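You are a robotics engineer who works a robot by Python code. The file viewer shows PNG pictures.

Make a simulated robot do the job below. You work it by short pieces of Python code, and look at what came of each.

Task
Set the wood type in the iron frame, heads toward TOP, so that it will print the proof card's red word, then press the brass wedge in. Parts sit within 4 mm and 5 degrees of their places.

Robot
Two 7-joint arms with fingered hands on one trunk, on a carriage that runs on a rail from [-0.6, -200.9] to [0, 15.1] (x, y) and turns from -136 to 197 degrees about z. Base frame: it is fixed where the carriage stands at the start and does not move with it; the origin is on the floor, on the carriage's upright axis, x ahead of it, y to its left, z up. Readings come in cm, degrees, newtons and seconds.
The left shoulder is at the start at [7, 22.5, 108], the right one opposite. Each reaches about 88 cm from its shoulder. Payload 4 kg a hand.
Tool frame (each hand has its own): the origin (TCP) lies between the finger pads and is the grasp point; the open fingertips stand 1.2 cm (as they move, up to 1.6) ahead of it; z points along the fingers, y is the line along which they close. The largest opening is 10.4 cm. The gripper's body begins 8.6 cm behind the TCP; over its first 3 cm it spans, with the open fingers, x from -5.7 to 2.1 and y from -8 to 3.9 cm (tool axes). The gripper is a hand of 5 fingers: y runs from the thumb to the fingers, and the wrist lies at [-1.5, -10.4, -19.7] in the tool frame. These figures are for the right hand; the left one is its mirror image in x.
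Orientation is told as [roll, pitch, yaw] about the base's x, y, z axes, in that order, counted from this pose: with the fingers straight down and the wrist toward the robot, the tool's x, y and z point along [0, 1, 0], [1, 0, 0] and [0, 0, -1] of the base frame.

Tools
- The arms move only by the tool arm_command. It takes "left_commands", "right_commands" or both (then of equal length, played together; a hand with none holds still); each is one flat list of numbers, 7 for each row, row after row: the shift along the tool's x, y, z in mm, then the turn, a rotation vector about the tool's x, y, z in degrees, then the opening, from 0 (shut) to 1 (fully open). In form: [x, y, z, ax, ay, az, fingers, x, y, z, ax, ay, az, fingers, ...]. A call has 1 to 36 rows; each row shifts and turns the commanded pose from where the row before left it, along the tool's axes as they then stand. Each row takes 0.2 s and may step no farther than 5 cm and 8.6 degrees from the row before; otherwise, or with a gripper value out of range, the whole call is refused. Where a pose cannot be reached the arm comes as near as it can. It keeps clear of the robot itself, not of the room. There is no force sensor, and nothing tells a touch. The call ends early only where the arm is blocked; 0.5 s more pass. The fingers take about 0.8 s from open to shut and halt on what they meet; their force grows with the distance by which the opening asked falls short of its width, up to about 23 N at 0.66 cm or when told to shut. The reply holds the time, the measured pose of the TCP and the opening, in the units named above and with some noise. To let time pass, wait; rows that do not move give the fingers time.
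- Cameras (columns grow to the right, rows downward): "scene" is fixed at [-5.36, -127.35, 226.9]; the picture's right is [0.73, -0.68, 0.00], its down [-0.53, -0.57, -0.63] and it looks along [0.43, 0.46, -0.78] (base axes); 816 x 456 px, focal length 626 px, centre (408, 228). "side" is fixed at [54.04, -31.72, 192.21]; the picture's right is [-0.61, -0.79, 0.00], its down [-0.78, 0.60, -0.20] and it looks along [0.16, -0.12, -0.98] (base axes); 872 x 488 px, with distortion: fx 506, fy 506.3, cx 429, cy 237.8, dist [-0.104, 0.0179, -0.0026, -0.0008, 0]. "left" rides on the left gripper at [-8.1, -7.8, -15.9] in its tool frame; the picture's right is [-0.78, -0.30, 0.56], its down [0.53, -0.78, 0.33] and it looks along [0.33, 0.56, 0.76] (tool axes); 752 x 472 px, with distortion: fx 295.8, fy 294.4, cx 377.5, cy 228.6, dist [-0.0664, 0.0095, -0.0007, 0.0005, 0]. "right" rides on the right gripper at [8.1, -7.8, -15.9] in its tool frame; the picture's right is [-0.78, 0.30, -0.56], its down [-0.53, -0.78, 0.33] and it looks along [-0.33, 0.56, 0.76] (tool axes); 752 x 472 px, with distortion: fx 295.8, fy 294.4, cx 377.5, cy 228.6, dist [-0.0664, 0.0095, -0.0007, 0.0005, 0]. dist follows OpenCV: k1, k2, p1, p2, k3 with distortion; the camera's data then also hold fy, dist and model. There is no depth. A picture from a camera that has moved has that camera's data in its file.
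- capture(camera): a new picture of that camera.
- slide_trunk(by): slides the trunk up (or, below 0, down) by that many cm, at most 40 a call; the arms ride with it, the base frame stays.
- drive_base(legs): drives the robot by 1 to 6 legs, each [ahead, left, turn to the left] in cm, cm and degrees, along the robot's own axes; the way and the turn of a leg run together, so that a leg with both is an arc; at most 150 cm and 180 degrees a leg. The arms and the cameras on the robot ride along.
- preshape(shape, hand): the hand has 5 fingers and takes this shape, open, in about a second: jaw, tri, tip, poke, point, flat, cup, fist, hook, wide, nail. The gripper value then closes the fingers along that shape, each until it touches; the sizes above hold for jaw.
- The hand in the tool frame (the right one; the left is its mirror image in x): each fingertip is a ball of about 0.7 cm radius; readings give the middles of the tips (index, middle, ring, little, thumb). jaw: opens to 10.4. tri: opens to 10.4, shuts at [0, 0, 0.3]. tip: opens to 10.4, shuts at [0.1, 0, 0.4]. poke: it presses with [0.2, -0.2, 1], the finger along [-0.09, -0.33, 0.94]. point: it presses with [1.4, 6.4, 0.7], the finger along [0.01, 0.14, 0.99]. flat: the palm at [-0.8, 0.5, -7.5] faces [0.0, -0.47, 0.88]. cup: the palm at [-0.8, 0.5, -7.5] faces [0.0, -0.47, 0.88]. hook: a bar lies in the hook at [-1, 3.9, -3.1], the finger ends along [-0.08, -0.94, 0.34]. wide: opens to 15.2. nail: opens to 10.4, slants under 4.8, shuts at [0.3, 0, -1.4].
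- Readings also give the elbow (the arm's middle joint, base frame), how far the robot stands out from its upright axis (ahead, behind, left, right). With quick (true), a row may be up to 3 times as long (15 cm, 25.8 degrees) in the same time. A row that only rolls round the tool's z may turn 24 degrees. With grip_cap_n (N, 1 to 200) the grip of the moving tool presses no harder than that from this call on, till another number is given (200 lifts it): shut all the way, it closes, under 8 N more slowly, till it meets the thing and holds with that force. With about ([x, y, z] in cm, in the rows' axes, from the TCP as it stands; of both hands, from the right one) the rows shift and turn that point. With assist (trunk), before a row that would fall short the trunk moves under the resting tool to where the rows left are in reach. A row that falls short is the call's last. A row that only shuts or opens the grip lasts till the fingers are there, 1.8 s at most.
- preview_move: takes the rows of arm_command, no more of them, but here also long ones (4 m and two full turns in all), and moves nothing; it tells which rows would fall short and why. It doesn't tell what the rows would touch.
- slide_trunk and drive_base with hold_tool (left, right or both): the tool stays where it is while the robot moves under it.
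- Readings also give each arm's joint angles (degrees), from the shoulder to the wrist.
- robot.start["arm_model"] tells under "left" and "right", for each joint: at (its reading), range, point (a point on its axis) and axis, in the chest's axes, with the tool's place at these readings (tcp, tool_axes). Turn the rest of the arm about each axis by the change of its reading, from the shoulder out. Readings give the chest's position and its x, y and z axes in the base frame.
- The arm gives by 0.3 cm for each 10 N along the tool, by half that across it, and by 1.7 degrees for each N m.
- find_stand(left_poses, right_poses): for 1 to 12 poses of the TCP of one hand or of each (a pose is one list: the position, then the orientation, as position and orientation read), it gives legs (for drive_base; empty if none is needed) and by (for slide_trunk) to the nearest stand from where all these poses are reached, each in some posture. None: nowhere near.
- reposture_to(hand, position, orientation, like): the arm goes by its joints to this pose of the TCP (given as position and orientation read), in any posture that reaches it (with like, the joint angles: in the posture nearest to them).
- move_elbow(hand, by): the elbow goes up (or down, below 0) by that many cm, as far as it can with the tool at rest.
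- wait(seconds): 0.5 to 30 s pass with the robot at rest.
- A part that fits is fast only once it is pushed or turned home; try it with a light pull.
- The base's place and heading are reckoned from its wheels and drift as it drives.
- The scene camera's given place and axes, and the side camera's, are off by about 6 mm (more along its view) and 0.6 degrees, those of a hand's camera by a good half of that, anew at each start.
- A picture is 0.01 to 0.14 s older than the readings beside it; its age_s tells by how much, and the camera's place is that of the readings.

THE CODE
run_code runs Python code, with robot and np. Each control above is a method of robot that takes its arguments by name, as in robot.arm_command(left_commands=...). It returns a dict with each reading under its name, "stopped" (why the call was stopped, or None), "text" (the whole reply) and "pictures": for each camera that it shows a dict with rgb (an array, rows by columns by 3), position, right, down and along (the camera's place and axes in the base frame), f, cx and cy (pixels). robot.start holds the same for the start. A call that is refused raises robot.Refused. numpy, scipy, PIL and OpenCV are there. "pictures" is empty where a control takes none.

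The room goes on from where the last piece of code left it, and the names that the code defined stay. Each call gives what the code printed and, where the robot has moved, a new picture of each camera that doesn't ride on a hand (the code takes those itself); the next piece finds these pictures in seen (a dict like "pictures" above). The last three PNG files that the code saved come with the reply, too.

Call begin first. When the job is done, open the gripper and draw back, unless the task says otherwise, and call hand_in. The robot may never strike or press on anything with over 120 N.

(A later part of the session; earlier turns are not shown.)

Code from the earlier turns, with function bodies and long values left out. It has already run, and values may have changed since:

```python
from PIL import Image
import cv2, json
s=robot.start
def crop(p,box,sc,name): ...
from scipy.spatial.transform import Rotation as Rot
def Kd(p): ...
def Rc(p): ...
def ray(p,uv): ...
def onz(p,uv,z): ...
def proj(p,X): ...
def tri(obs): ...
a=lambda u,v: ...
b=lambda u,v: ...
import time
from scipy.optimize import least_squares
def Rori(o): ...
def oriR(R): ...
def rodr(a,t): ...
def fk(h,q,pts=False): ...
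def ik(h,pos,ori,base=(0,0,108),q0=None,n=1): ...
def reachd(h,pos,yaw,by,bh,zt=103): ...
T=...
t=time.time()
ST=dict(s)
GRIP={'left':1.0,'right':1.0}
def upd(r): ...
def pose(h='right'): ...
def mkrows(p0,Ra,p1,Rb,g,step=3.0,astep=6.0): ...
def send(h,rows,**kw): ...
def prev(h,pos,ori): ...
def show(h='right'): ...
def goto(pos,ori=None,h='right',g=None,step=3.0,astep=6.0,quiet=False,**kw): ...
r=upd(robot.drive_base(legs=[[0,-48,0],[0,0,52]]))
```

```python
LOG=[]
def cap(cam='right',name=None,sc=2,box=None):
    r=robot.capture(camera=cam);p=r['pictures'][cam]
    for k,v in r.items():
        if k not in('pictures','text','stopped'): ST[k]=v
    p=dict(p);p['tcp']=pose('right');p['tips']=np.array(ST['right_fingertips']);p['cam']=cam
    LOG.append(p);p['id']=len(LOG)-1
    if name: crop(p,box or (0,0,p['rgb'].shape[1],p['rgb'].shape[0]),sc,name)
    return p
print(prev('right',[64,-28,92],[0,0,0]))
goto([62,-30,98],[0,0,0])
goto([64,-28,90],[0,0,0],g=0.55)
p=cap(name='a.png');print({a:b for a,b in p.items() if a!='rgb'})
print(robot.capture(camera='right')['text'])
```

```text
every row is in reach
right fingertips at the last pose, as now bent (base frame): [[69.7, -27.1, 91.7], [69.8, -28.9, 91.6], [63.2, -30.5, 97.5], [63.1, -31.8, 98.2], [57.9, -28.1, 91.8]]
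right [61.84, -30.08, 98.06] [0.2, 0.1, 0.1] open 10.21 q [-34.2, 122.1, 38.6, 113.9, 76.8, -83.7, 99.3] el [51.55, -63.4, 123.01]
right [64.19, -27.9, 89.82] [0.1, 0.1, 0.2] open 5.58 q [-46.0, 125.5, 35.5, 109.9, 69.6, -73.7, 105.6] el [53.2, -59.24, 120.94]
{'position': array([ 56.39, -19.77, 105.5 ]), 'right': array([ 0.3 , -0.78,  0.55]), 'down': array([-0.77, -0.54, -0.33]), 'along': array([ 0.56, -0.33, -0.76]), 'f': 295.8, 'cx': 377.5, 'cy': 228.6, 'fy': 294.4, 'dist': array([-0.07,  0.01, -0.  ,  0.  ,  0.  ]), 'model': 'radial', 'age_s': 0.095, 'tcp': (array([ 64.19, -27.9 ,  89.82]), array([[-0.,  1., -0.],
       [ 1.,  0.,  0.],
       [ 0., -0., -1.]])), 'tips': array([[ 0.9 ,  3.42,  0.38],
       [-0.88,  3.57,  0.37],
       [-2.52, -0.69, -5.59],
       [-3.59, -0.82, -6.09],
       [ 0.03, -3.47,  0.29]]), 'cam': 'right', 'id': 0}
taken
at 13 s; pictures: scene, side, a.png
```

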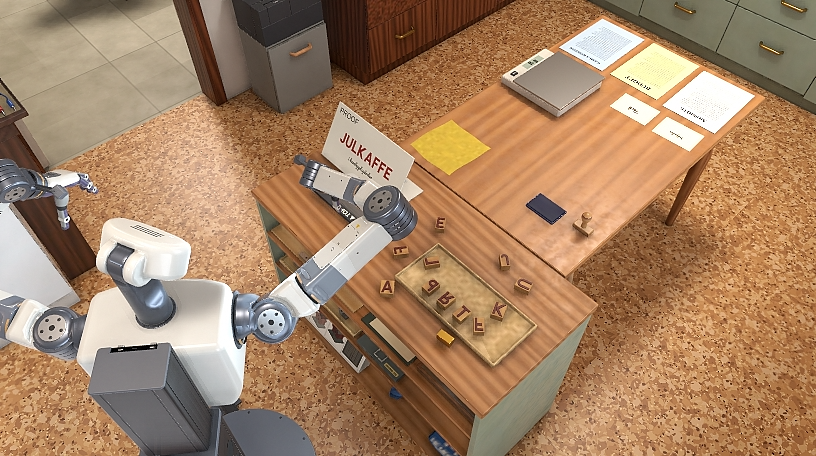

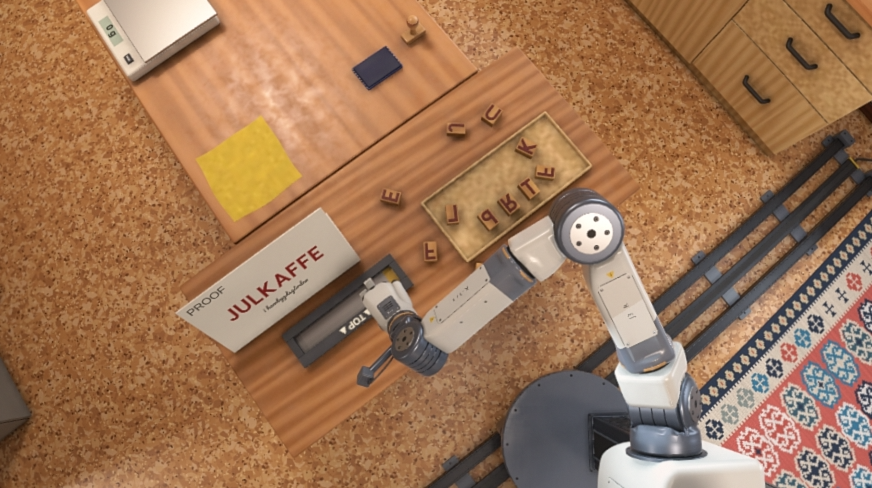

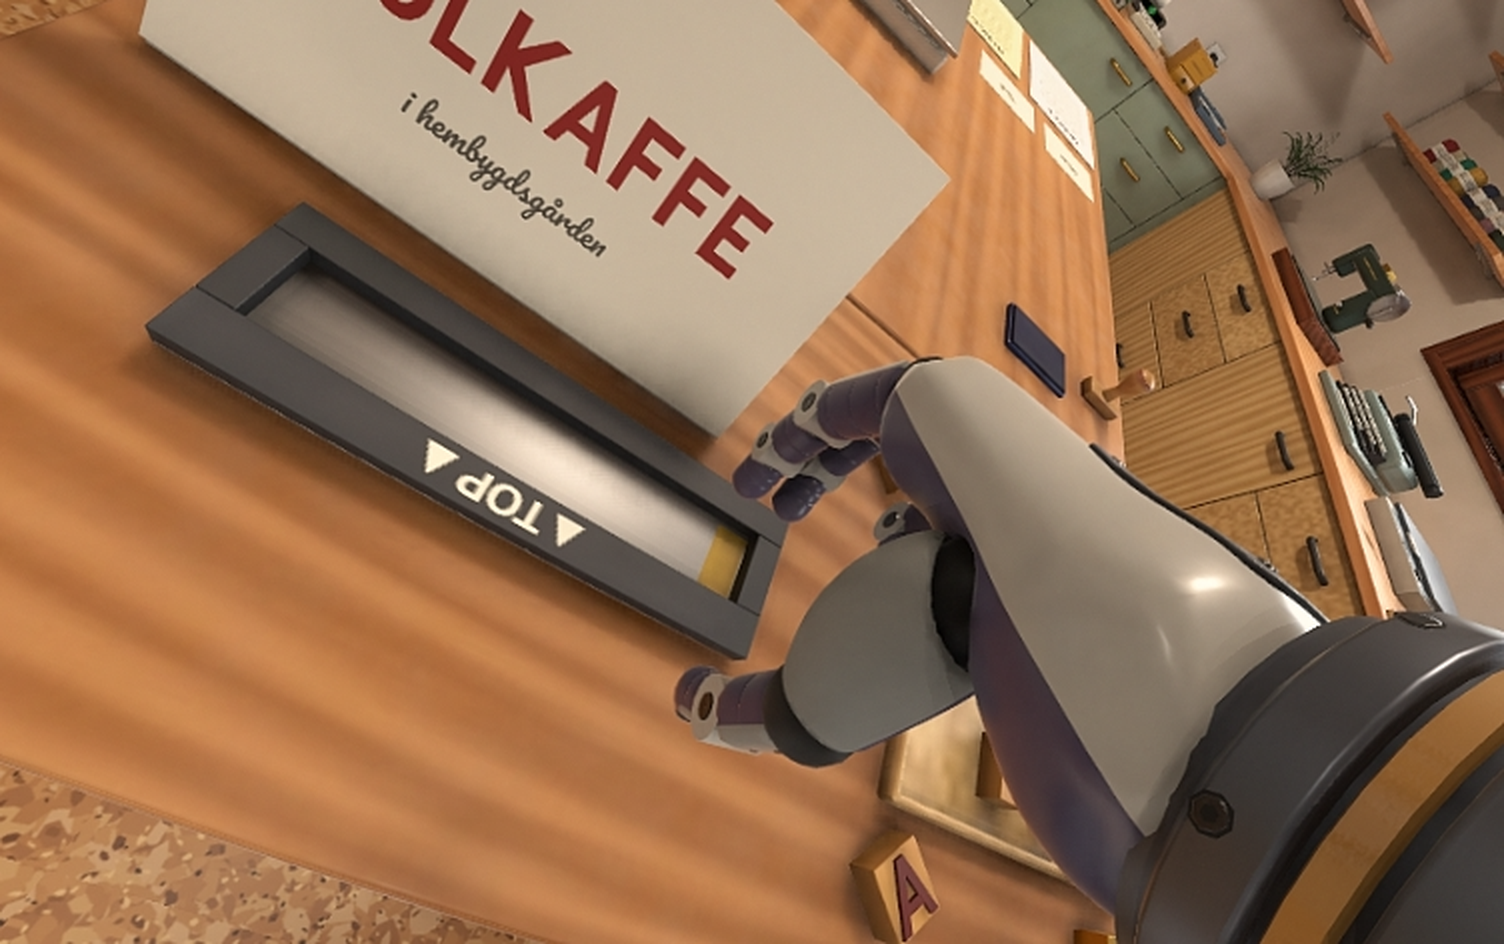

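```python
views=[([68,-18,86],0),([68,-32,86],0),([68,-38,88],-30),([66,-22,88],35),([68,-36,88],60)]
for P,y in views:
    goto(P,[0,0,y]); robot.wait(seconds=0.5); upd(robot.wait(seconds=0.5)); cap()
def sheet(ids,name,sc=1.0,cols=2):
    ims=[LOG[i]['rgb'] for i in ids]
    while len(ims)%cols: ims.append(ims[0]*0)
    im=np.vstack([np.hstack(ims[i:i+cols]) for i in range(0,len(ims),cols)])
    im=Image.fromarray(im);im.resize((int(im.width*sc),int(im.height*sc)),Image.LANCZOS).save(name)
sheet(range(0,len(LOG)),'a.png');print(len(LOG))
```

```text
right [68.0, -17.91, 86.25] [-0.2, -0.1, -0.1] open 5.73 q [-61.8, 141.9, 40.5, 86.2, 75.6, -65.7, 102.9] el [53.07, -48.07, 119.4]
right [68.05, -31.92, 85.91] [-0.1, -0.1, 0.0] open 5.73 q [-47.9, 118.2, 31.4, 108.1, 62.4, -68.9, 102.4] el [53.77, -62.73, 118.24]
right [67.98, -38.18, 87.99] [0.0, 0.2, -30.1] open 5.73 q [-43.7, 116.8, 30.3, 107.8, 71.0, -86.8, 121.5] el [53.37, -64.01, 118.89]
right [65.87, -22.18, 88.06] [-0.4, 0.0, 35.2] open 5.73 q [-50.9, 125.2, 36.2, 101.6, 69.9, -48.5, 71.3] el [53.41, -58.72, 120.01]
right [67.92, -35.78, 87.89] [0.3, -0.3, 60.0] open 5.74 q [-30.3, 90.5, 29.4, 105.3, 84.2, -52.2, 10.2] el [50.68, -74.59, 108.14]
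6
at 26 s; pictures: scene, side, a.png
```

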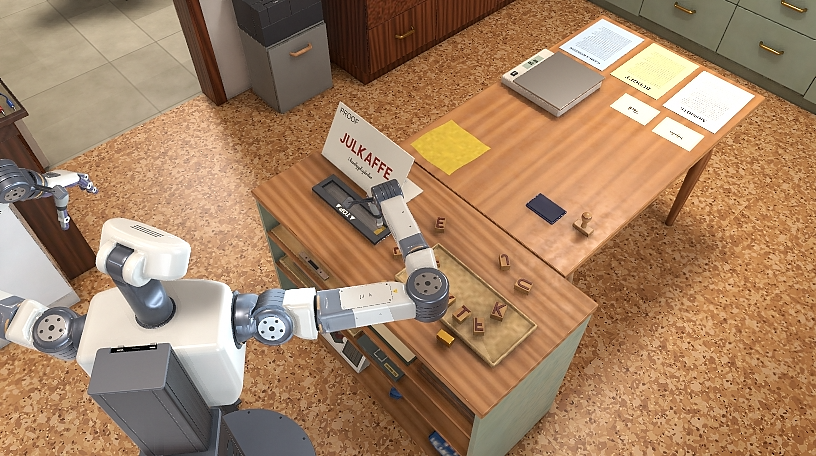

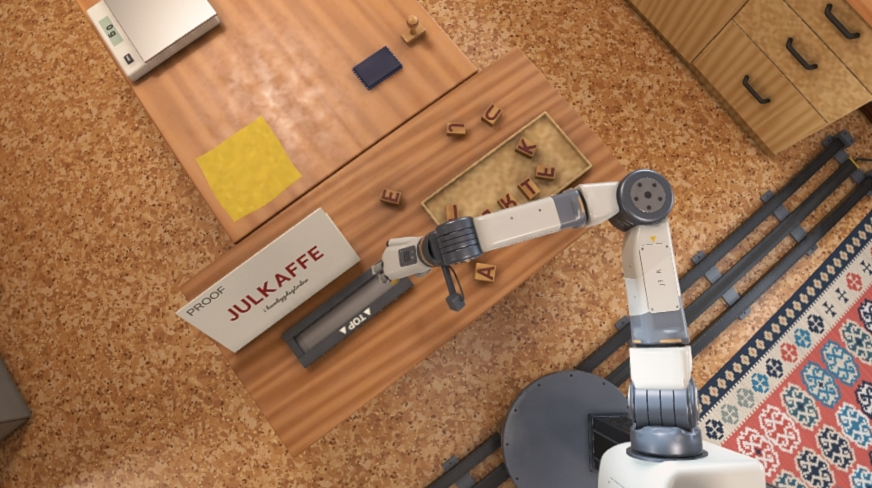

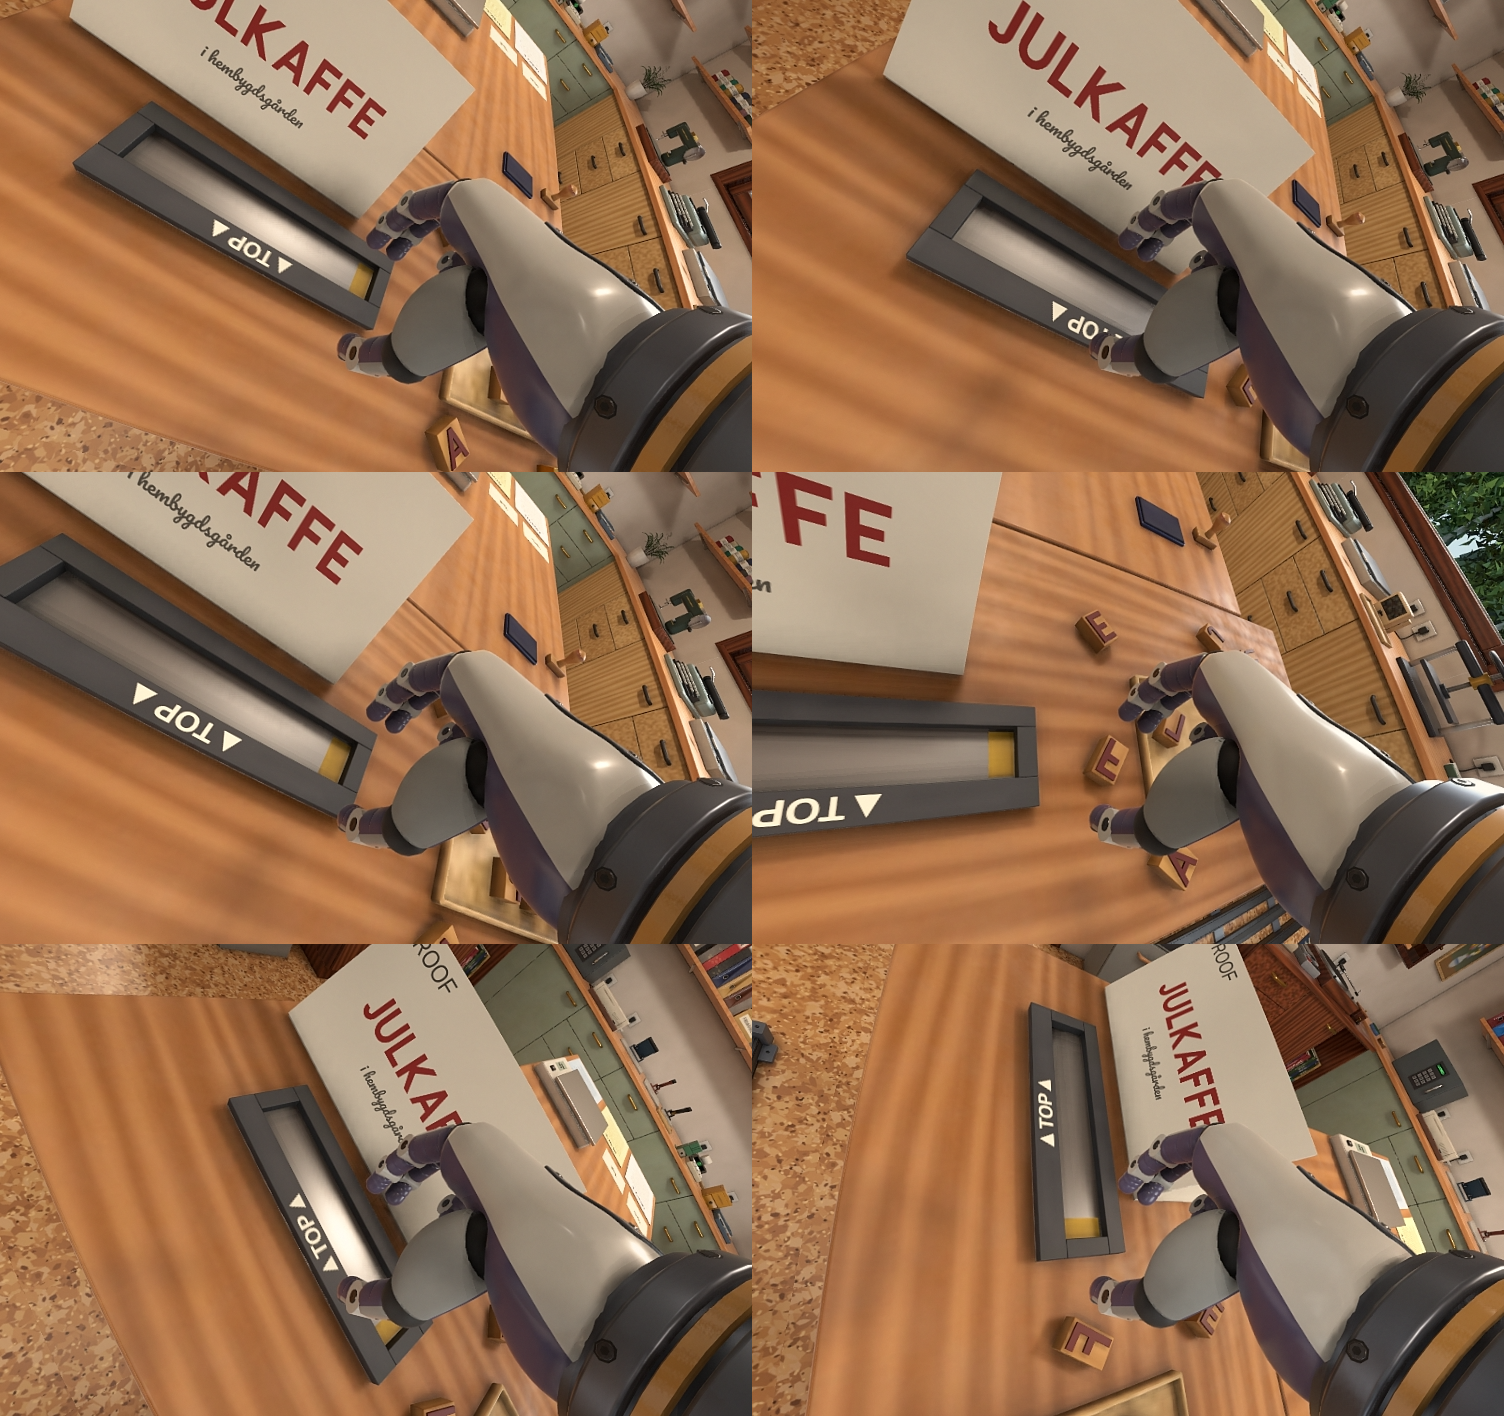

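```python
mask=np.full((472,752),255,np.uint8)
cv2.fillPoly(mask,[np.array([[358,240],[395,188],[465,170],[560,215],[665,300],[752,305],[752,472],[550,472],[480,385],[400,392],[328,365],[330,325],[385,325],[420,270],[380,268]])],0)
sift=cv2.SIFT_create(contrastThreshold=0.02)
def feats(p):
    if 'kp' not in p:
        g=cv2.resize(cv2.cvtColor(p['rgb'],cv2.COLOR_RGB2GRAY),None,fx=2,fy=2,interpolation=cv2.INTER_CUBIC)
        k,d=sift.detectAndCompute(g,cv2.resize(mask,None,fx=2,fy=2))
        p['kp']=(np.array([x.pt for x in k])-.25+.5)/2-.5;p['de']=d
    return p['kp'],p['de']
def norm(p,uv):
    K,d=Kd(p);n=cv2.undistortPointsIter(np.array(uv,float).reshape(-1,1,2),K,d,None,None,(3,50,1e-9))[:,0]
    v=np.c_[n,np.ones(len(n))];return v/np.linalg.norm(v,axis=1)[:,None]
def matches(i,j):
    (k1,d1),(k2,d2)=feats(LOG[i]),feats(LOG[j])
    m=cv2.BFMatcher().knnMatch(d1,d2,k=2)
    m=[x for x,y in m if x.distance<0.75*y.distance]
    if not m: return None
    u1=k1[[x.queryIdx for x in m]];u2=k2[[x.trainIdx for x in m]]
    v1=norm(LOG[i],u1);v2=norm(LOG[j],u2)
    e=epi(LOG[i]['position'],Rc(LOG[i]),LOG[j]['position'],Rc(LOG[j]),v1,v2)
    ok=np.abs(e)<12
    return v1[ok],v2[ok]
def epi(o1,R1,o2,R2,v1,v2):
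    a=v1@R1.T;b=v2@R2.T;t=o2-o1;t=t/np.linalg.norm(t)
    n1=np.cross(t,a);n2=np.cross(t,b)
    return 296*np.sum(n1*b,1)/np.sqrt((n1**2).sum(1)+(n2**2).sum(1)+1e-9)
M={}
for i in range(6):
    for j in range(i+1,6):
        m=matches(i,j)
        if m is not None and len(m[0])>5: M[i,j]=m
print({k:len(v[0]) for k,v in M.items()})
for p in LOG:
    t,R=p['tcp'];print(R.T@(p['position']-t), p['right'])
```

```text
{(0, 1): 690, (0, 2): 827, (0, 3): 224, (0, 4): 370, (0, 5): 165, (1, 2): 622, (1, 3): 141, (1, 4): 233, (1, 5): 112, (2, 3): 218, (2, 4): 163, (2, 5): 96, (3, 4): 15, (3, 5): 36, (4, 5): 487}
[  8.18  -7.8  -15.65] [ 0.3  -0.78  0.55]
[  7.95  -7.76 -15.56] [ 0.29 -0.77  0.56]
[  8.06  -7.73 -15.66] [ 0.3  -0.78  0.56]
[  8.02  -7.73 -15.61] [-0.13 -0.82  0.56]
[  8.23  -7.76 -15.77] [ 0.69 -0.46  0.56]
[  8.04  -7.9  -15.65] [ 0.82 -0.13  0.55]
at 26 s; pictures: none, as the robot has not moved
```

```python
for i in range(4):
    r=upd(robot.wait(seconds=0.5));c=robot.capture(camera='right')
    print(r['right_position'],r['right_orientation'],r['chest position'],c['pictures']['right']['position'],c['pictures']['right']['along']*100,list(c.keys()))
def campose(p,x,d=np.zeros(6)):
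    R=Rc(p);U,_,V=np.linalg.svd(R);R=U@V
    return p['position']+R@x[:3]+d[:3], Rot.from_rotvec(np.radians(d[3:])).as_matrix()@R@Rot.from_rotvec(np.radians(x[3:6])).as_matrix()
def solvecal(M,ids):
    def f(x):
        C={i:campose(LOG[i],x[:6],x[6+6*n:12+6*n]) for n,i in enumerate(ids)}
        r=[np.arcsinh(epi(*C[i],*C[j],*m)/0.4)*min(1,np.sqrt(60/len(m[0]))) for (i,j),m in M.items()]
        pr=[x[:3]/0.4,x[3:6]/0.4,(x[6:].reshape(-1,6)/[.04,.04,.04,.06,.06,.06]).ravel()]
        return np.concatenate(r+pr)
    r=least_squares(f,np.zeros(6+6*len(ids)),loss='soft_l1')
    print('cal',r.x[:6],'sd',np.sqrt(np.diag(np.linalg.inv(r.jac.T@r.jac)))[:6]);print(r.x[6:].reshape(-1,6));print(np.median(np.abs(r.fun)))
    return r.x
X=solvecal(M,list(range(6)))
```

```text
[67.94, -35.78, 87.85] [0.1, -0.1, 60.0] [-0.16, -47.76, 107.86] [ 57.05 -38.61 103.5 ] [ 56.53  31.5  -76.24] ['stopped', 'text', 'taken', 'pictures']
[67.94, -35.78, 87.85] [0.1, -0.1, 60.0] [-0.16, -47.76, 107.86] [ 57.05 -38.61 103.5 ] [ 56.53  31.5  -76.23] ['stopped', 'text', 'taken', 'pictures']
[67.94, -35.78, 87.85] [0.1, -0.1, 60.0] [-0.16, -47.76, 107.86] [ 57.05 -38.61 103.5 ] [ 56.53  31.5  -76.23] ['stopped', 'text', 'taken', 'pictures']
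[67.94, -35.78, 87.85] [0.2, -0.1, 60.0] [-0.16, -47.76, 107.86] [ 57.05 -38.61 103.5 ] [ 56.53  31.5  -76.24] ['stopped', 'text', 'taken', 'pictures']
cal [ 0.14 -0.29  0.22  0.1   0.2  -0.03] sd [0.27 0.17 0.36 0.12 0.1  0.14]
[[-0.01 -0.06 -0.01 -0.08  0.   -0.01]
 [ 0.    0.03 -0.01 -0.01 -0.03  0.06]
 [-0.05 -0.03  0.04  0.02  0.03 -0.04]
 [ 0.04  0.02 -0.    0.01  0.    0.03]
 [ 0.04  0.   -0.08  0.06  0.06 -0.07]
 [-0.01  0.01  0.06  0.01 -0.09  0.02]]
0.09725419135190837
at 28 s; pictures: scene, side
```

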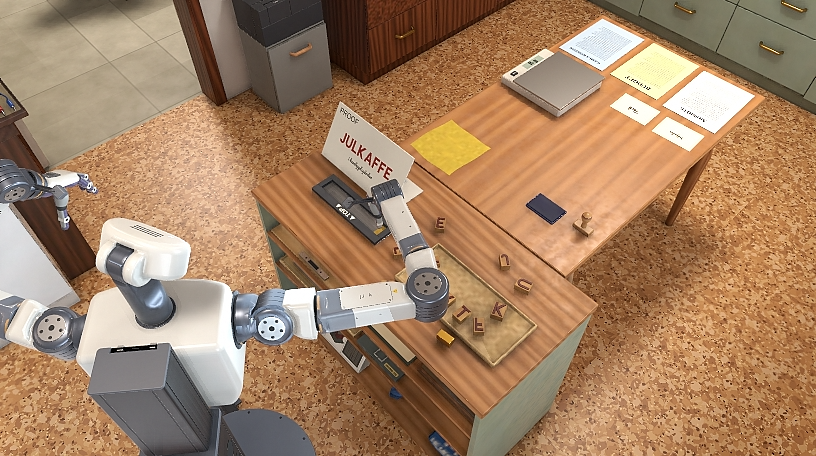

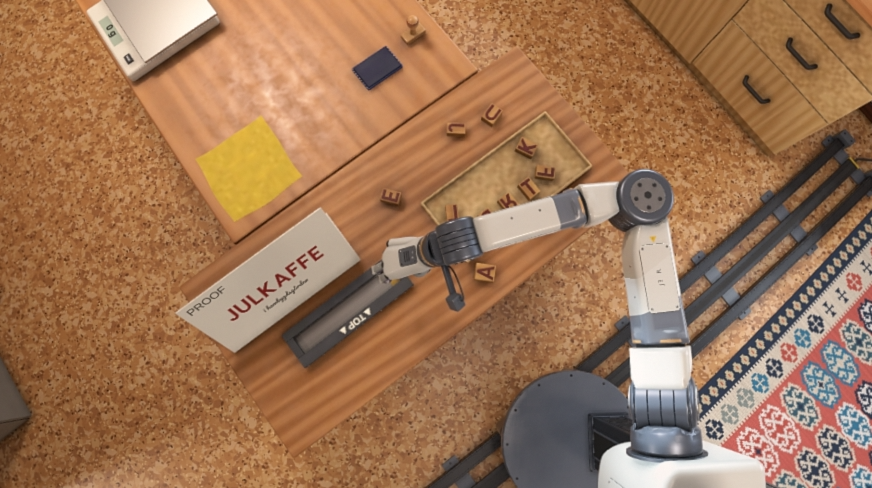

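```python
CMD={'right':(np.array([68.,-35.85,87.9]),Rori([0,0,60])),'left':pose('left')}
def goto(pos,ori=None,h='right',g=None,step=3.0,astep=6.0,quiet=False,hold=0,**kw):
    p0,Ra=CMD[h]
    if g is not None: GRIP[h]=g
    Rb=Ra if ori is None else Rori(ori)
    pos=np.array(pos,float)
    r=send(h,mkrows(p0,Ra,pos,Rb,GRIP[h],step,astep)+[[0,0,0,0,0,0,GRIP[h]]]*hold,**kw)
    CMD[h]=(pos,Rb)
    e=np.linalg.norm(pose(h)[0]-pos)
    if r.get('stopped') or e>0.8:
        print('!! off by',pose(h)[0]-pos, r['text'][:300]); CMD[h]=pose(h); show(h); raise RuntimeError('move failed')
    if not quiet: show(h)
    return r
def prev(pos,ori,h='right'):
    p0,Ra=CMD[h]
    rows=mkrows(p0,Ra,np.array(pos,float),Rori(ori),GRIP[h],4.5,8)
    return robot.preview_move(**{h+'_commands':[float(x) for row in rows[:36] for x in row]})['text'].split('\n')[0]
def capc(**k):
    p=cap(**k);p['cmd']=CMD['right'];t,R=p['cmd']
    print('  id',p['id'],'cam in cmd frame',R.T@(p['position']-t),(R.T@Rc(p))[:,2]*100,(R.T@Rc(p))[:,0]*100)
    return p
views=[([66,-28,90],[0,-25,10]),([64,-28,90],[-25,0,10]),([64,-24,90],[20,10,0]),([68,-52,90],[0,0,20]),([66,-66,90],[0,0,30]),([76,-76,90],[0,0,30]),([84,-66,89],[0,0,30])]
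for P,o in views:
    t=prev(P,o)
    if 'every row' not in t: print(P,o,t);continue
    goto(P,o,hold=3); capc()
sheet(range(6,len(LOG)),'a.png')
```

```text
right [65.91, -28.08, 89.99] [0.4, -25.2, 10.1] open 5.74 q [-53.1, 120.7, 35.7, 121.9, 31.8, -81.6, 116.7] el [54.23, -60.69, 117.79]
  id 6 cam in cmd frame [  8.04  -8.   -15.72] [-32.89  56.03  76.02] [-77.78  29.58 -55.45]
right [64.0, -27.92, 89.92] [-24.8, 0.2, 10.2] open 5.74 q [-54.7, 136.3, 40.8, 101.6, 72.9, -86.1, 86.6] el [53.26, -52.29, 121.69]
  id 7 cam in cmd frame [  8.15  -7.71 -15.73] [-32.95  55.49  76.39] [-77.78  29.91 -55.28]
right [63.94, -23.87, 89.94] [20.2, 10.0, 0.0] open 5.74 q [-49.4, 116.7, 41.7, 107.9, 71.7, -59.9, 109.0] el [53.85, -63.1, 117.7]
  id 8 cam in cmd frame [  7.92  -7.75 -15.75] [-33.13  55.6   76.22] [-77.82  29.58 -55.4 ]
right [68.19, -52.08, 89.96] [0.3, -0.3, 20.3] open 5.74 q [-37.7, 62.7, 59.2, 119.2, 57.0, -85.0, 34.1] el [41.75, -81.13, 96.33]
  id 9 cam in cmd frame [  7.88  -7.75 -15.57] [-32.98  55.79  76.15] [-77.69  29.78 -55.47]
right [66.01, -65.95, 89.79] [0.2, -0.3, 30.1] open 5.74 q [-41.3, 45.8, 80.7, 113.4, 69.2, -89.5, -2.3] el [33.61, -82.92, 91.05]
  id 10 cam in cmd frame [  7.95  -7.8  -15.68] [-32.88  56.06  76.  ] [-77.84  29.47 -55.42]
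right [76.03, -75.79, 89.79] [0.2, -0.2, 30.1] open 5.74 q [-40.5, 57.1, 83.0, 80.5, 71.7, -84.9, -23.6] el [38.75, -82.2, 95.12]
  id 11 cam in cmd frame [  8.13  -7.7  -15.53] [-32.91  56.07  75.99] [-77.87  29.39 -55.42]
right [84.09, -66.07, 88.8] [0.2, -0.1, 30.1] open 5.74 q [-34.3, 71.9, 60.1, 69.8, 76.3, -70.9, -14.9] el [45.57, -79.01, 99.92]
  id 12 cam in cmd frame [  7.85  -7.84 -15.62] [-32.89  55.55  76.36] [-77.85  29.81 -55.21]
at 43 s; pictures: scene, side, a.png
```

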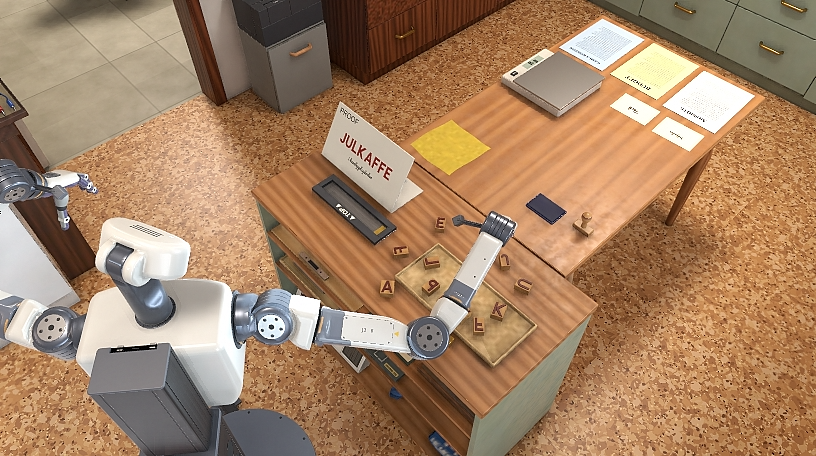

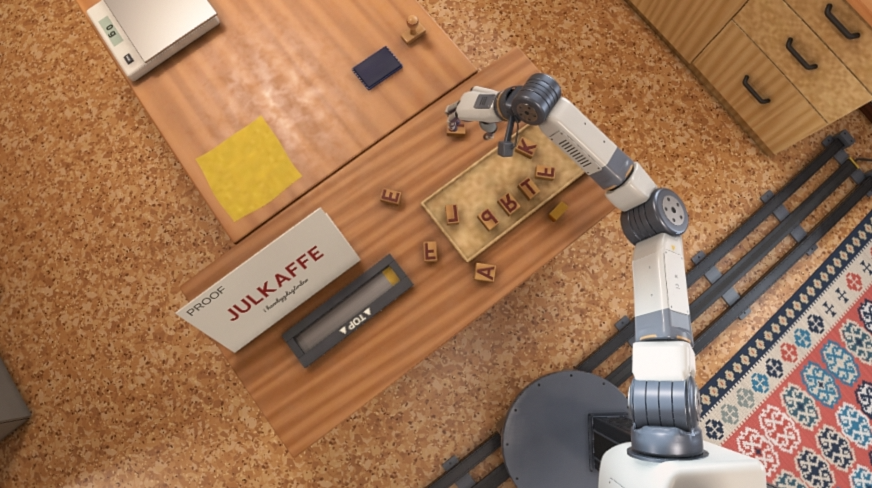

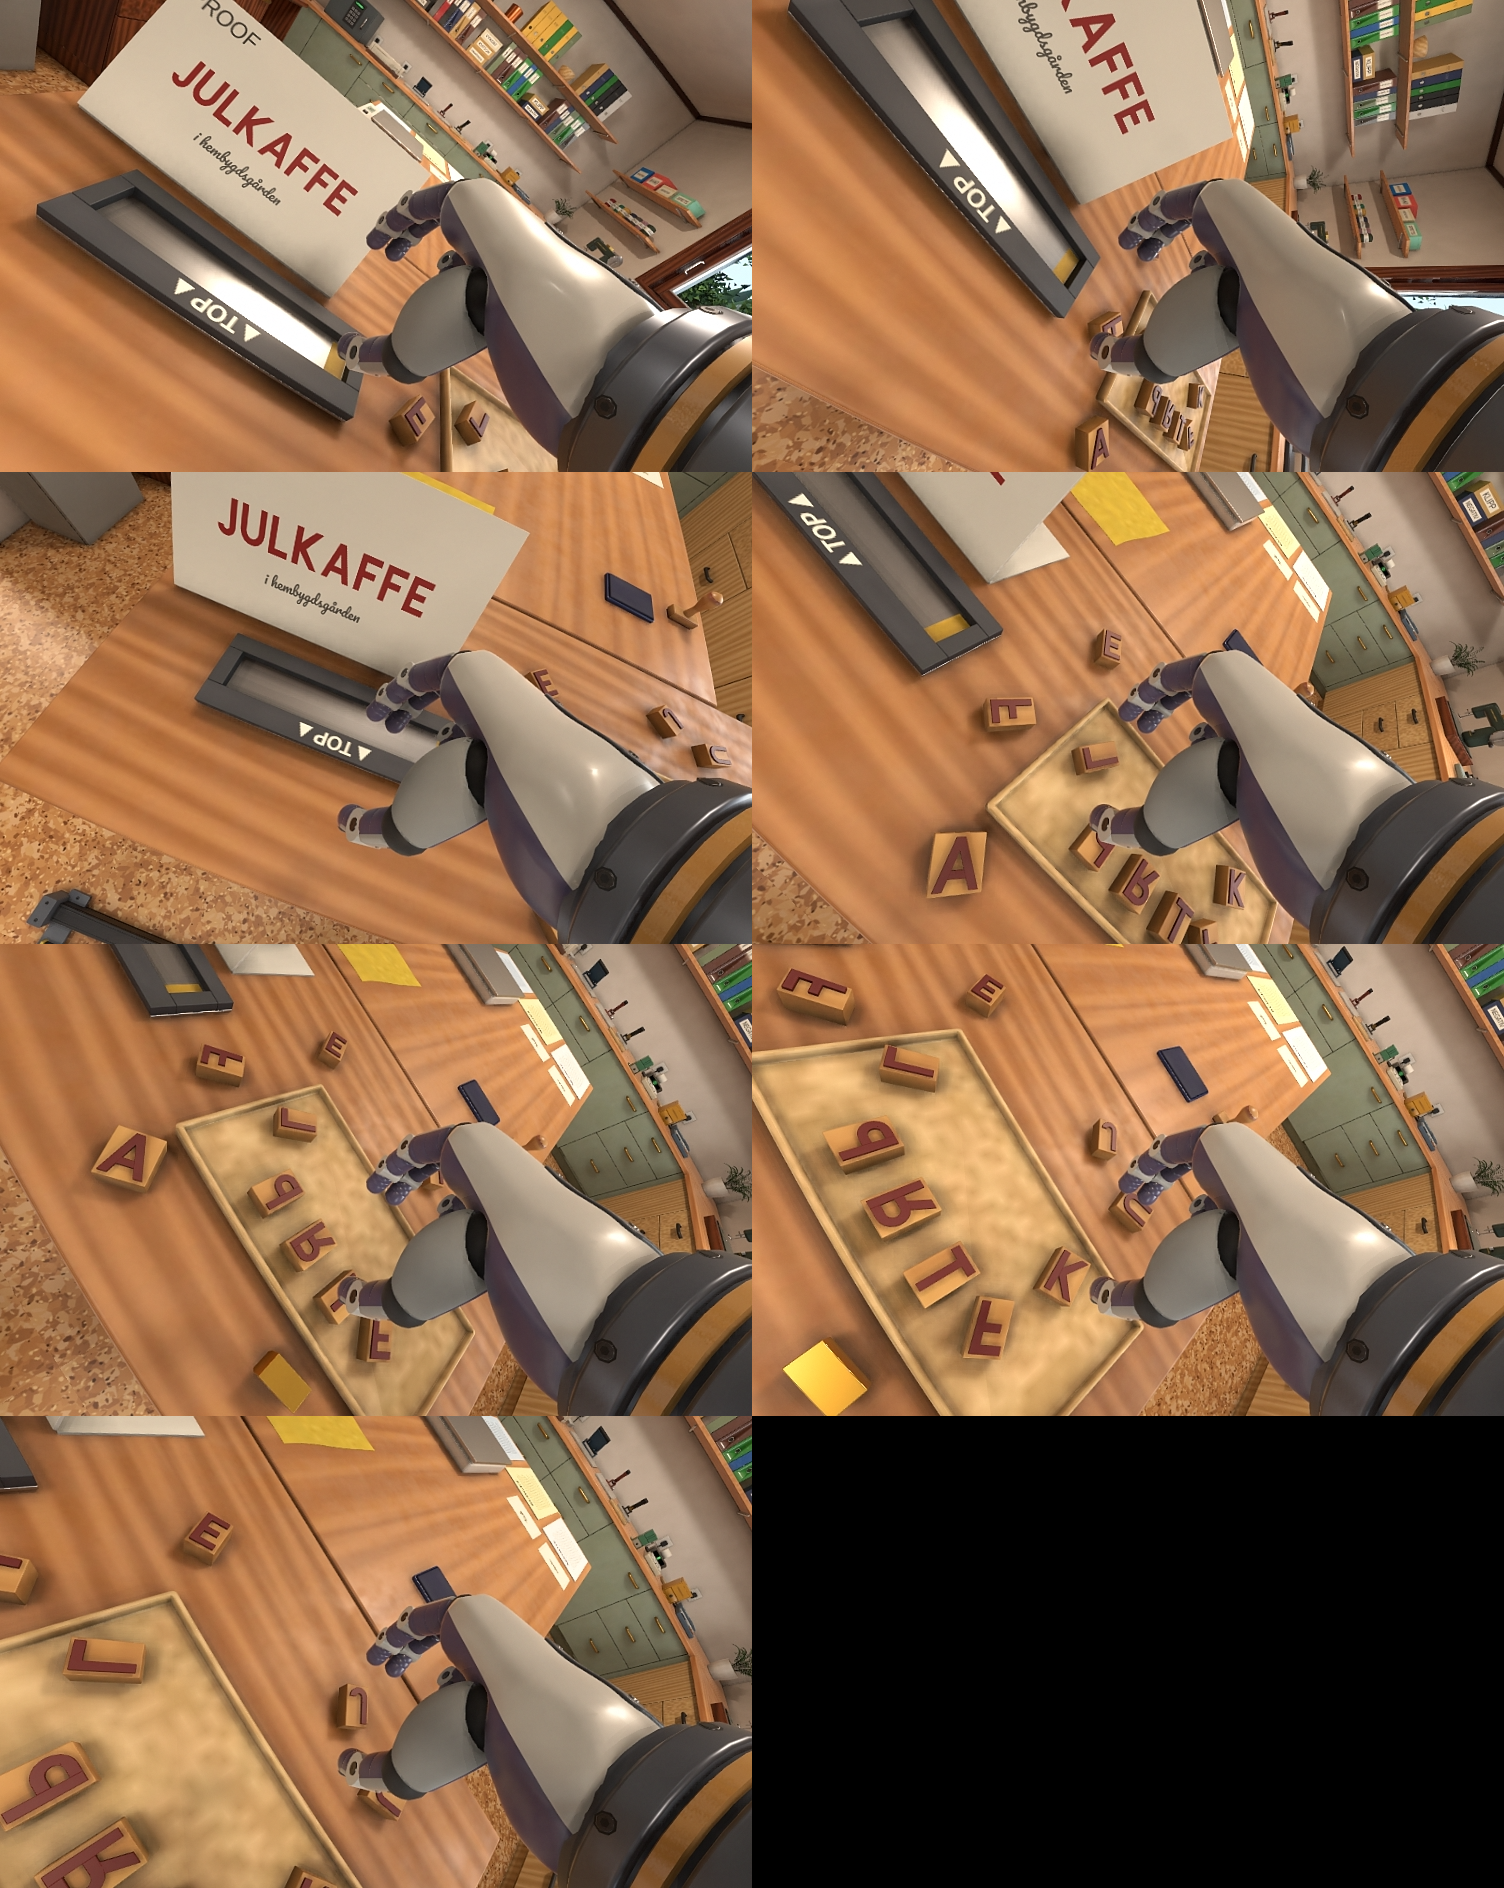

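```python
N=len(LOG)
for i in range(N):
    for j in range(i+1,N):
        if (i,j) not in M:
            m=matches(i,j)
            if m is not None and len(m[0])>25: M[i,j]=m
for k in M:
    if len(M[k][0])>150:
        ii=np.random.choice(len(M[k][0]),150,replace=False);M[k]=(M[k][0][ii],M[k][1][ii])
print(len(M))
def solvecal(M,ids,sp=.08,sa=.12):
    def f(x):
        C={i:campose(LOG[i],x[:6],x[6+6*n:12+6*n]) for n,i in enumerate(ids)}
        r=[np.arcsinh(epi(*C[i],*C[j],*m)/0.3)*min(1,np.sqrt(100/len(m[0]))) for (i,j),m in M.items()]
        pr=[x[:3]/0.35,x[3:6]/0.35,(x[6:].reshape(-1,6)/[sp,sp,sp,sa,sa,sa]).ravel()]
        return np.concatenate(r+pr)
    r=least_squares(f,np.zeros(6+6*len(ids)),loss='soft_l1',max_nfev=30)
    print('cal',r.x[:6],'sd',np.sqrt(np.diag(np.linalg.inv(r.jac.T@r.jac)))[:6]);print(r.x[6:].reshape(-1,6));print(np.median(np.abs(r.fun)))
    return r.x
X=solvecal(M,list(range(N)))
for i in range(6,N):
    o,R=campose(LOG[i],X[:6],X[6+6*i:12+6*i]);t,Rt=LOG[i]['cmd']
    print(i,Rt.T@(o-t),(Rt.T@R)[:,2]*100,(Rt.T@R)[:,0]*100)
```

```text
72
cal [-0.06 -0.24  0.42 -0.02  0.36 -0.02] sd [0.09 0.08 0.12 0.09 0.08 0.08]
[[-0.03 -0.1  -0.02 -0.04 -0.05 -0.  ]
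 [ 0.05  0.03 -0.03 -0.   -0.05  0.04]
 [-0.07 -0.08  0.05  0.07 -0.03 -0.03]
 [ 0.02  0.01  0.08 -0.04  0.    0.05]
 [ 0.08 -0.01 -0.09  0.05  0.11 -0.1 ]
 [ 0.01  0.02  0.07 -0.01  0.    0.01]
 [-0.02 -0.01  0.04  0.08  0.03 -0.02]
 [-0.01 -0.02 -0.04 -0.07 -0.02 -0.06]
 [ 0.03  0.05  0.03  0.02 -0.01 -0.03]
 [-0.09  0.1   0.06  0.01 -0.05  0.09]
 [-0.08 -0.08  0.01 -0.04  0.05  0.02]
 [ 0.   -0.   -0.16 -0.11  0.06 -0.02]
 [ 0.09  0.06 -0.1  -0.02 -0.06  0.06]]
0.31811681809312087
6 [  8.07  -7.6  -15.5 ] [-33.36  56.13  75.74] [-77.64  29.21 -55.85]
7 [  8.18  -7.32 -15.41] [-33.62  55.59  76.03] [-77.51  29.52 -55.86]
8 [  8.02  -7.32 -15.49] [-33.63  55.77  75.88] [-77.63  29.2  -55.87]
9 [  8.04  -7.4  -15.36] [-33.41  56.07  75.76] [-77.4   29.54 -56.  ]
10 [  7.95  -7.51 -15.41] [-33.4   56.14  75.71] [-77.6   29.22 -55.9 ]
11 [  8.16  -7.29 -15.1 ] [-33.53  56.07  75.71] [-77.59  29.15 -55.95]
12 [  7.89  -7.32 -15.25] [-33.41  55.8   75.96] [-77.56  29.51 -55.8 ]
at 43 s; pictures: none, as the robot has not moved
```

```python
CAL=X[:6].copy()
def fix(p,d=np.zeros(6)):
    if 'raw' not in p: p['raw']={k:np.array(p[k]) for k in('position','right','down','along')}
    o,R=campose(p['raw'],CAL,d);p['position']=o;p['right'],p['down'],p['along']=R.T
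    return p
for i in range(N): fix(LOG[i],X[6+6*i:12+6*i])
# camera in tool frame
os_=[];Rs=[]
for p in LOG:
    t,Rt=p['tcp'];os_.append(Rt.T@(p['position']-t));Rs.append(Rt.T@Rc(p))
CO=np.mean(os_,0);CR=Rot.from_matrix(np.array(Rs)).mean().as_matrix();print(CO,np.std(os_,0))
def toolcam(p):
    q=dict(p);q['position']=CO;q['right'],q['down'],q['along']=CR.T;return q
def tcp_from(p):
    R=Rc(p)@CR.T;return p['position']-R@CO,R
def zoom(p,box,sc,name,pts=None,lines=None,circ=None):
    im=cv2.resize(p['rgb'][box[1]:box[3],box[0]:box[2]],None,fx=sc,fy=sc,interpolation=cv2.INTER_CUBIC).copy()
    T=lambda uv:((np.array(uv)+.5-box[:2])*sc-.5)
    if pts is not None:
        for uv in pts: cv2.circle(im,tuple(int(round(x)) for x in T(uv)),3,(0,255,0),-1)
    for uv,r in (circ or []): cv2.circle(im,tuple(int(round(x)) for x in T(uv)),int(r*sc),(0,255,0),1,cv2.LINE_AA)
    for l in (lines or []):
        cv2.polylines(im,[np.round(T(l)*16).astype(np.int32)],False,(0,255,0),1,cv2.LINE_AA,4)
    if name: Image.fromarray(im).save(name)
    return im
p=LOG[2];tips=np.mean([LOG[i]['tips'] for i in range(1,13)],0);print(tips)
zoom(p,(310,180,470,390),5,'a.png',circ=[(uv,0.7*296/((t-CO)@CR[:,2])) for uv,t in zip(proj(toolcam(p),tips),tips)])
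def ortho(p,x0,x1,y0,y1,z,res=40):
    # picture: up = +x, left = +y
    xs=x1-(np.arange(int((x1-x0)*res))+.5)/res;ys=y1-(np.arange(int((y1-y0)*res))+.5)/res
    Xg,Yg=np.meshgrid(xs,ys,indexing='ij');P=np.c_[Xg.ravel(),Yg.ravel(),np.full(Xg.size,z)]
    uv=fproj(p,P).astype(np.float32).reshape(*Xg.shape,2)
    return cv2.remap(p['rgb'],uv[...,0],uv[...,1],cv2.INTER_CUBIC)
def fproj(p,P):
    K,d=Kd(p);Y=(np.atleast_2d(P)-p['position'])@Rc(p);x=Y[:,0]/Y[:,2];y=Y[:,1]/Y[:,2];r2=x*x+y*y
    k=1+d[0]*r2+d[1]*r2*r2
    return np.c_[K[0,0]*(x*k+2*d[2]*x*y+d[3]*(r2+2*x*x))+K[0,2],K[1,1]*(y*k+d[2]*(r2+2*y*y)+2*d[3]*x*y)+K[1,2]]
# height of the frame's top from the TOP lettering
for z in np.arange(77.2,79.2,.1):
    ims=[cv2.cvtColor(ortho(LOG[i],65,68.5,-27,-15,z,20),cv2.COLOR_RGB2GRAY).astype(float)>170 for i in (0,2,5,6,7,8,9)]
    print(round(z,1),round(np.var(ims,0).mean()*1000,1),end=' | ')
```

```text
[  8.1   -7.37 -15.42] [0.1  0.06 0.09]
[[ 0.93  3.49  0.34]
 [-0.73  3.61  0.39]
 [-2.46 -0.73 -5.46]
 [-3.59 -0.82 -6.09]
 [-0.01 -3.77  0.28]]
77.2 69.0 | 77.3 76.6 | 77.4 83.9 | 77.5 91.1 | 77.6 97.3 | 77.7 103.5 | 77.8 109.4 | 77.9 114.7 | 78.0 119.9 | 78.1 124.0 | 78.2 127.8 | 78.3 131.3 | 78.4 135.0 | 78.5 138.5 | 78.6 142.0 | 78.7 145.2 | 78.8 148.6 | 78.9 151.6 | 79.0 154.7 | 79.1 157.2 |
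at 43 s; pictures: a.png
```

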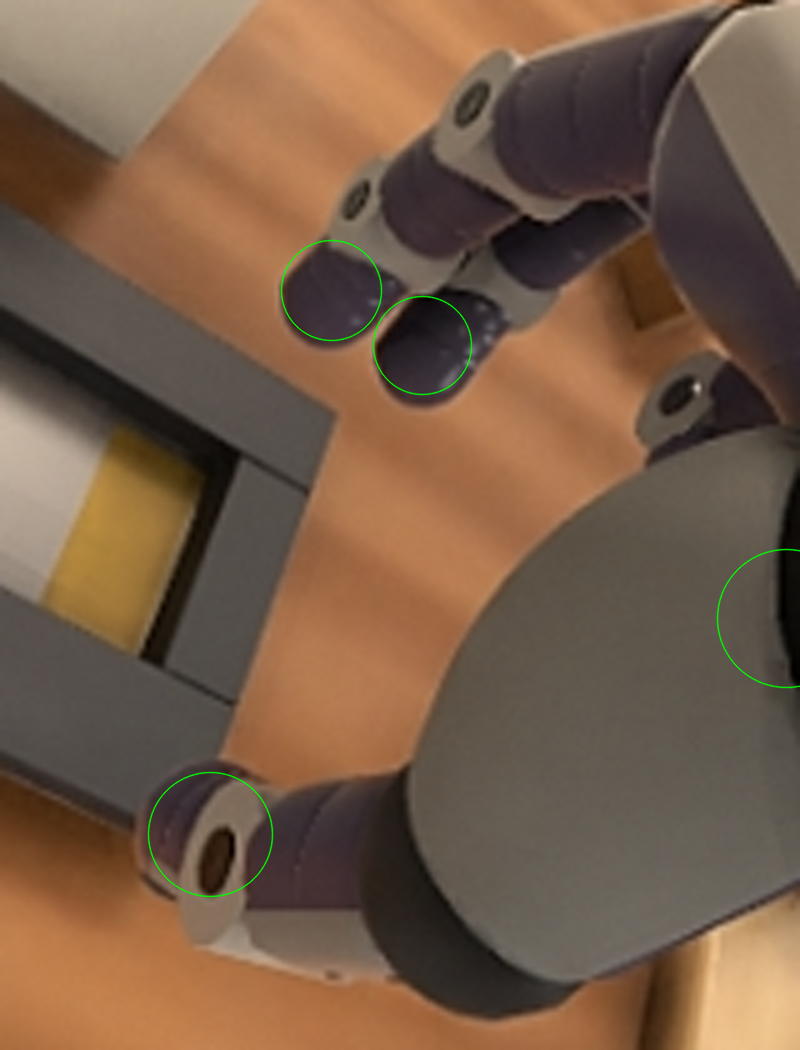

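```python
for z in np.arange(75.4,77.4,.1):
    ims=[cv2.cvtColor(ortho(LOG[i],64.5,67.8,-27,-15,z,20),cv2.COLOR_RGB2GRAY).astype(float)>170 for i in (0,2,5,6,7,8,9)]
    print(round(z,1),round(np.var(ims,0).mean()*1000,1),end=' | ')
def grid(im,x0,x1,y0,y1,res,step=1):
    im=im.copy()
    for x in np.arange(np.ceil(x0),x1,step):
        v=int(round((x1-x)*res-.5));cv2.line(im,(0,v),(10,v),(0,255,0));cv2.putText(im,'%g'%x,(12,v+4),0,.35,(0,255,0))
    for y in np.arange(np.ceil(y0),y1,step):
        u=int(round((y1-y)*res-.5));cv2.line(im,(u,0),(u,10),(0,255,0));cv2.putText(im,'%g'%y,(u-12,22),0,.35,(0,255,0))
    return im
ims=[grid(ortho(LOG[i],63,76,-38,-4,76.6),63,76,-38,-4,40) for i in (0,2,5)]
Image.fromarray(np.vstack(ims)).save('a.png')
```

```text
75.4 39.2 | 75.5 39.6 | 75.6 40.0 | 75.7 40.2 | 75.8 39.8 | 75.9 38.9 | 76.0 38.0 | 76.1 35.9 | 76.2 32.4 | 76.3 27.0 | 76.4 20.2 | 76.5 12.7 | 76.6 5.5 | 76.7 7.3 | 76.8 16.0 | 76.9 25.3 | 77.0 34.4 | 77.1 42.4 | 77.2 48.9 | 77.3 53.7 |
at 43 s; pictures: a.png
```

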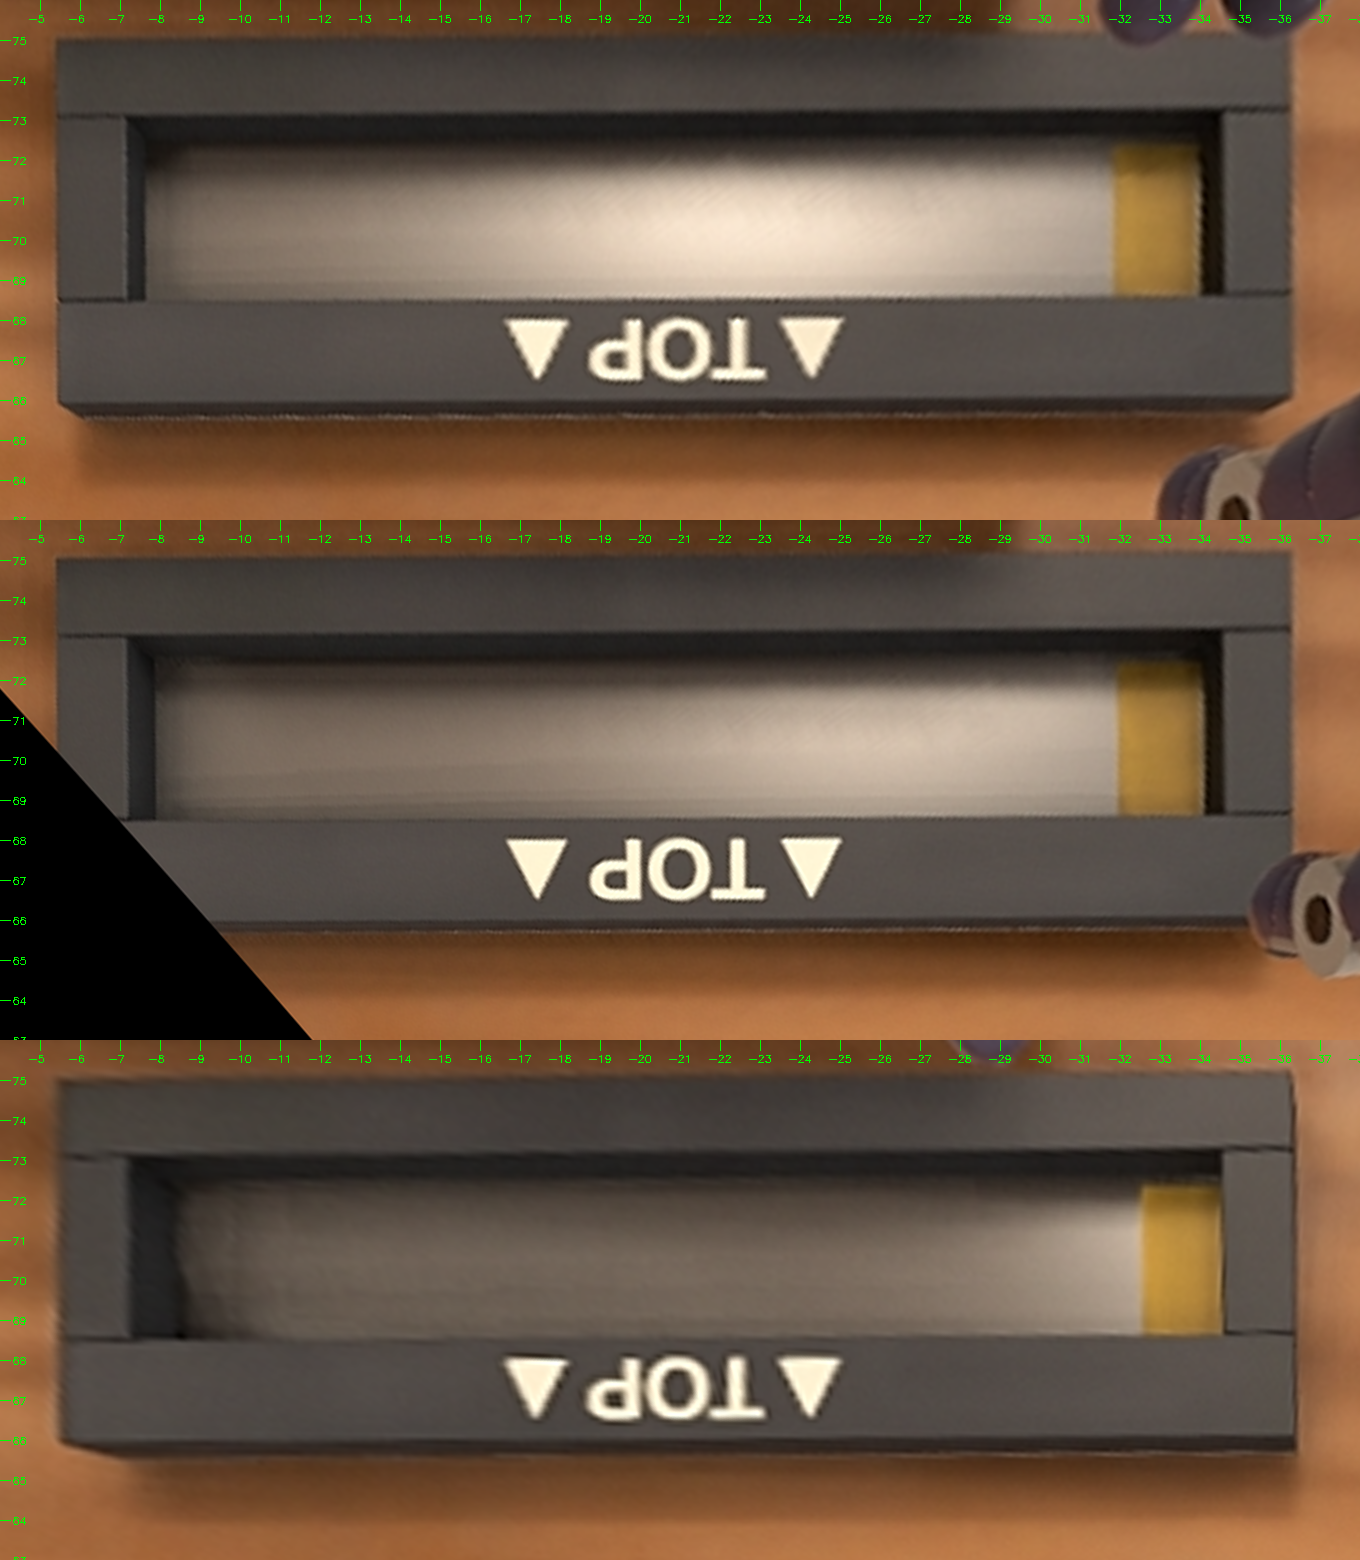

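```python
B0={'J':(89.9,-67),'U':(87.6,-76.4),'L':(73.6,-53),'K':(76,-77.4),'A':(58.6,-50.9),'F1':(70,-43.9),'F2':(68.5,-76.9),'E':(85.8,-44.5),'W':(59.3,-73.2),'T':(67.7,-71),'R':(67.7,-65),'P':(67.7,-59)}
def redm(im):
    im=im.astype(float);return np.clip(((im[...,2]+1)/(im[...,1]+1)-0.68)/0.2,0,1)*(im[...,0]>1.35*im[...,1])
VW={'J':[11,12,8],'U':[11,8],'L':[9,10,11,12,6],'K':[9,11],'A':[9,10,0],'F1':[3,5,9,10,11],'F2':[10,11],'E':[3,9,10,11,12],'R':[9,10,11]}
for k,ids in VW.items():
    x,y=B0[k];zs=np.arange(77,79,.05)
    e=[np.var([redm(ortho(LOG[i],x-3,x+3,y-3,y+3,z,15)) for i in ids],0).mean() for z in zs]
    print(k,zs[np.argmin(e)].round(2))
def tiles(lst,name,res=50,cols=5,r=3.5):
    ims=[]
    for k,i,(x,y),z in lst:
        im=grid(ortho(LOG[i],x-r,x+r,y-r,y+r,z,res),x-r,x+r,y-r,y+r,res);cv2.putText(im,'%s %d'%(k,i),(40,im.shape[0]-8),0,.6,(255,255,255),2);ims.append(im[:int(2*r*res)-1,:int(2*r*res)-1])
    while len(ims)%cols: ims.append(ims[0]*0)
    Image.fromarray(np.vstack([np.hstack(ims[i:i+cols]) for i in range(0,len(ims),cols)])).save(name)
tiles([(k,i,B0[k],77.8) for k,i in [('J',12),('U',11),('L',12),('L',11),('K',11),('A',9),('A',10),('F1',9),('F2',11),('E',12),('W',10),('W',11)]],'a.png',cols=4)
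```

```text
J 77.05
U 78.9
L 77.5
K 77.8
A 77.1
F1 77.0
F2 77.75
E 77.05
R 77.7
at 43 s; pictures: a.png
```

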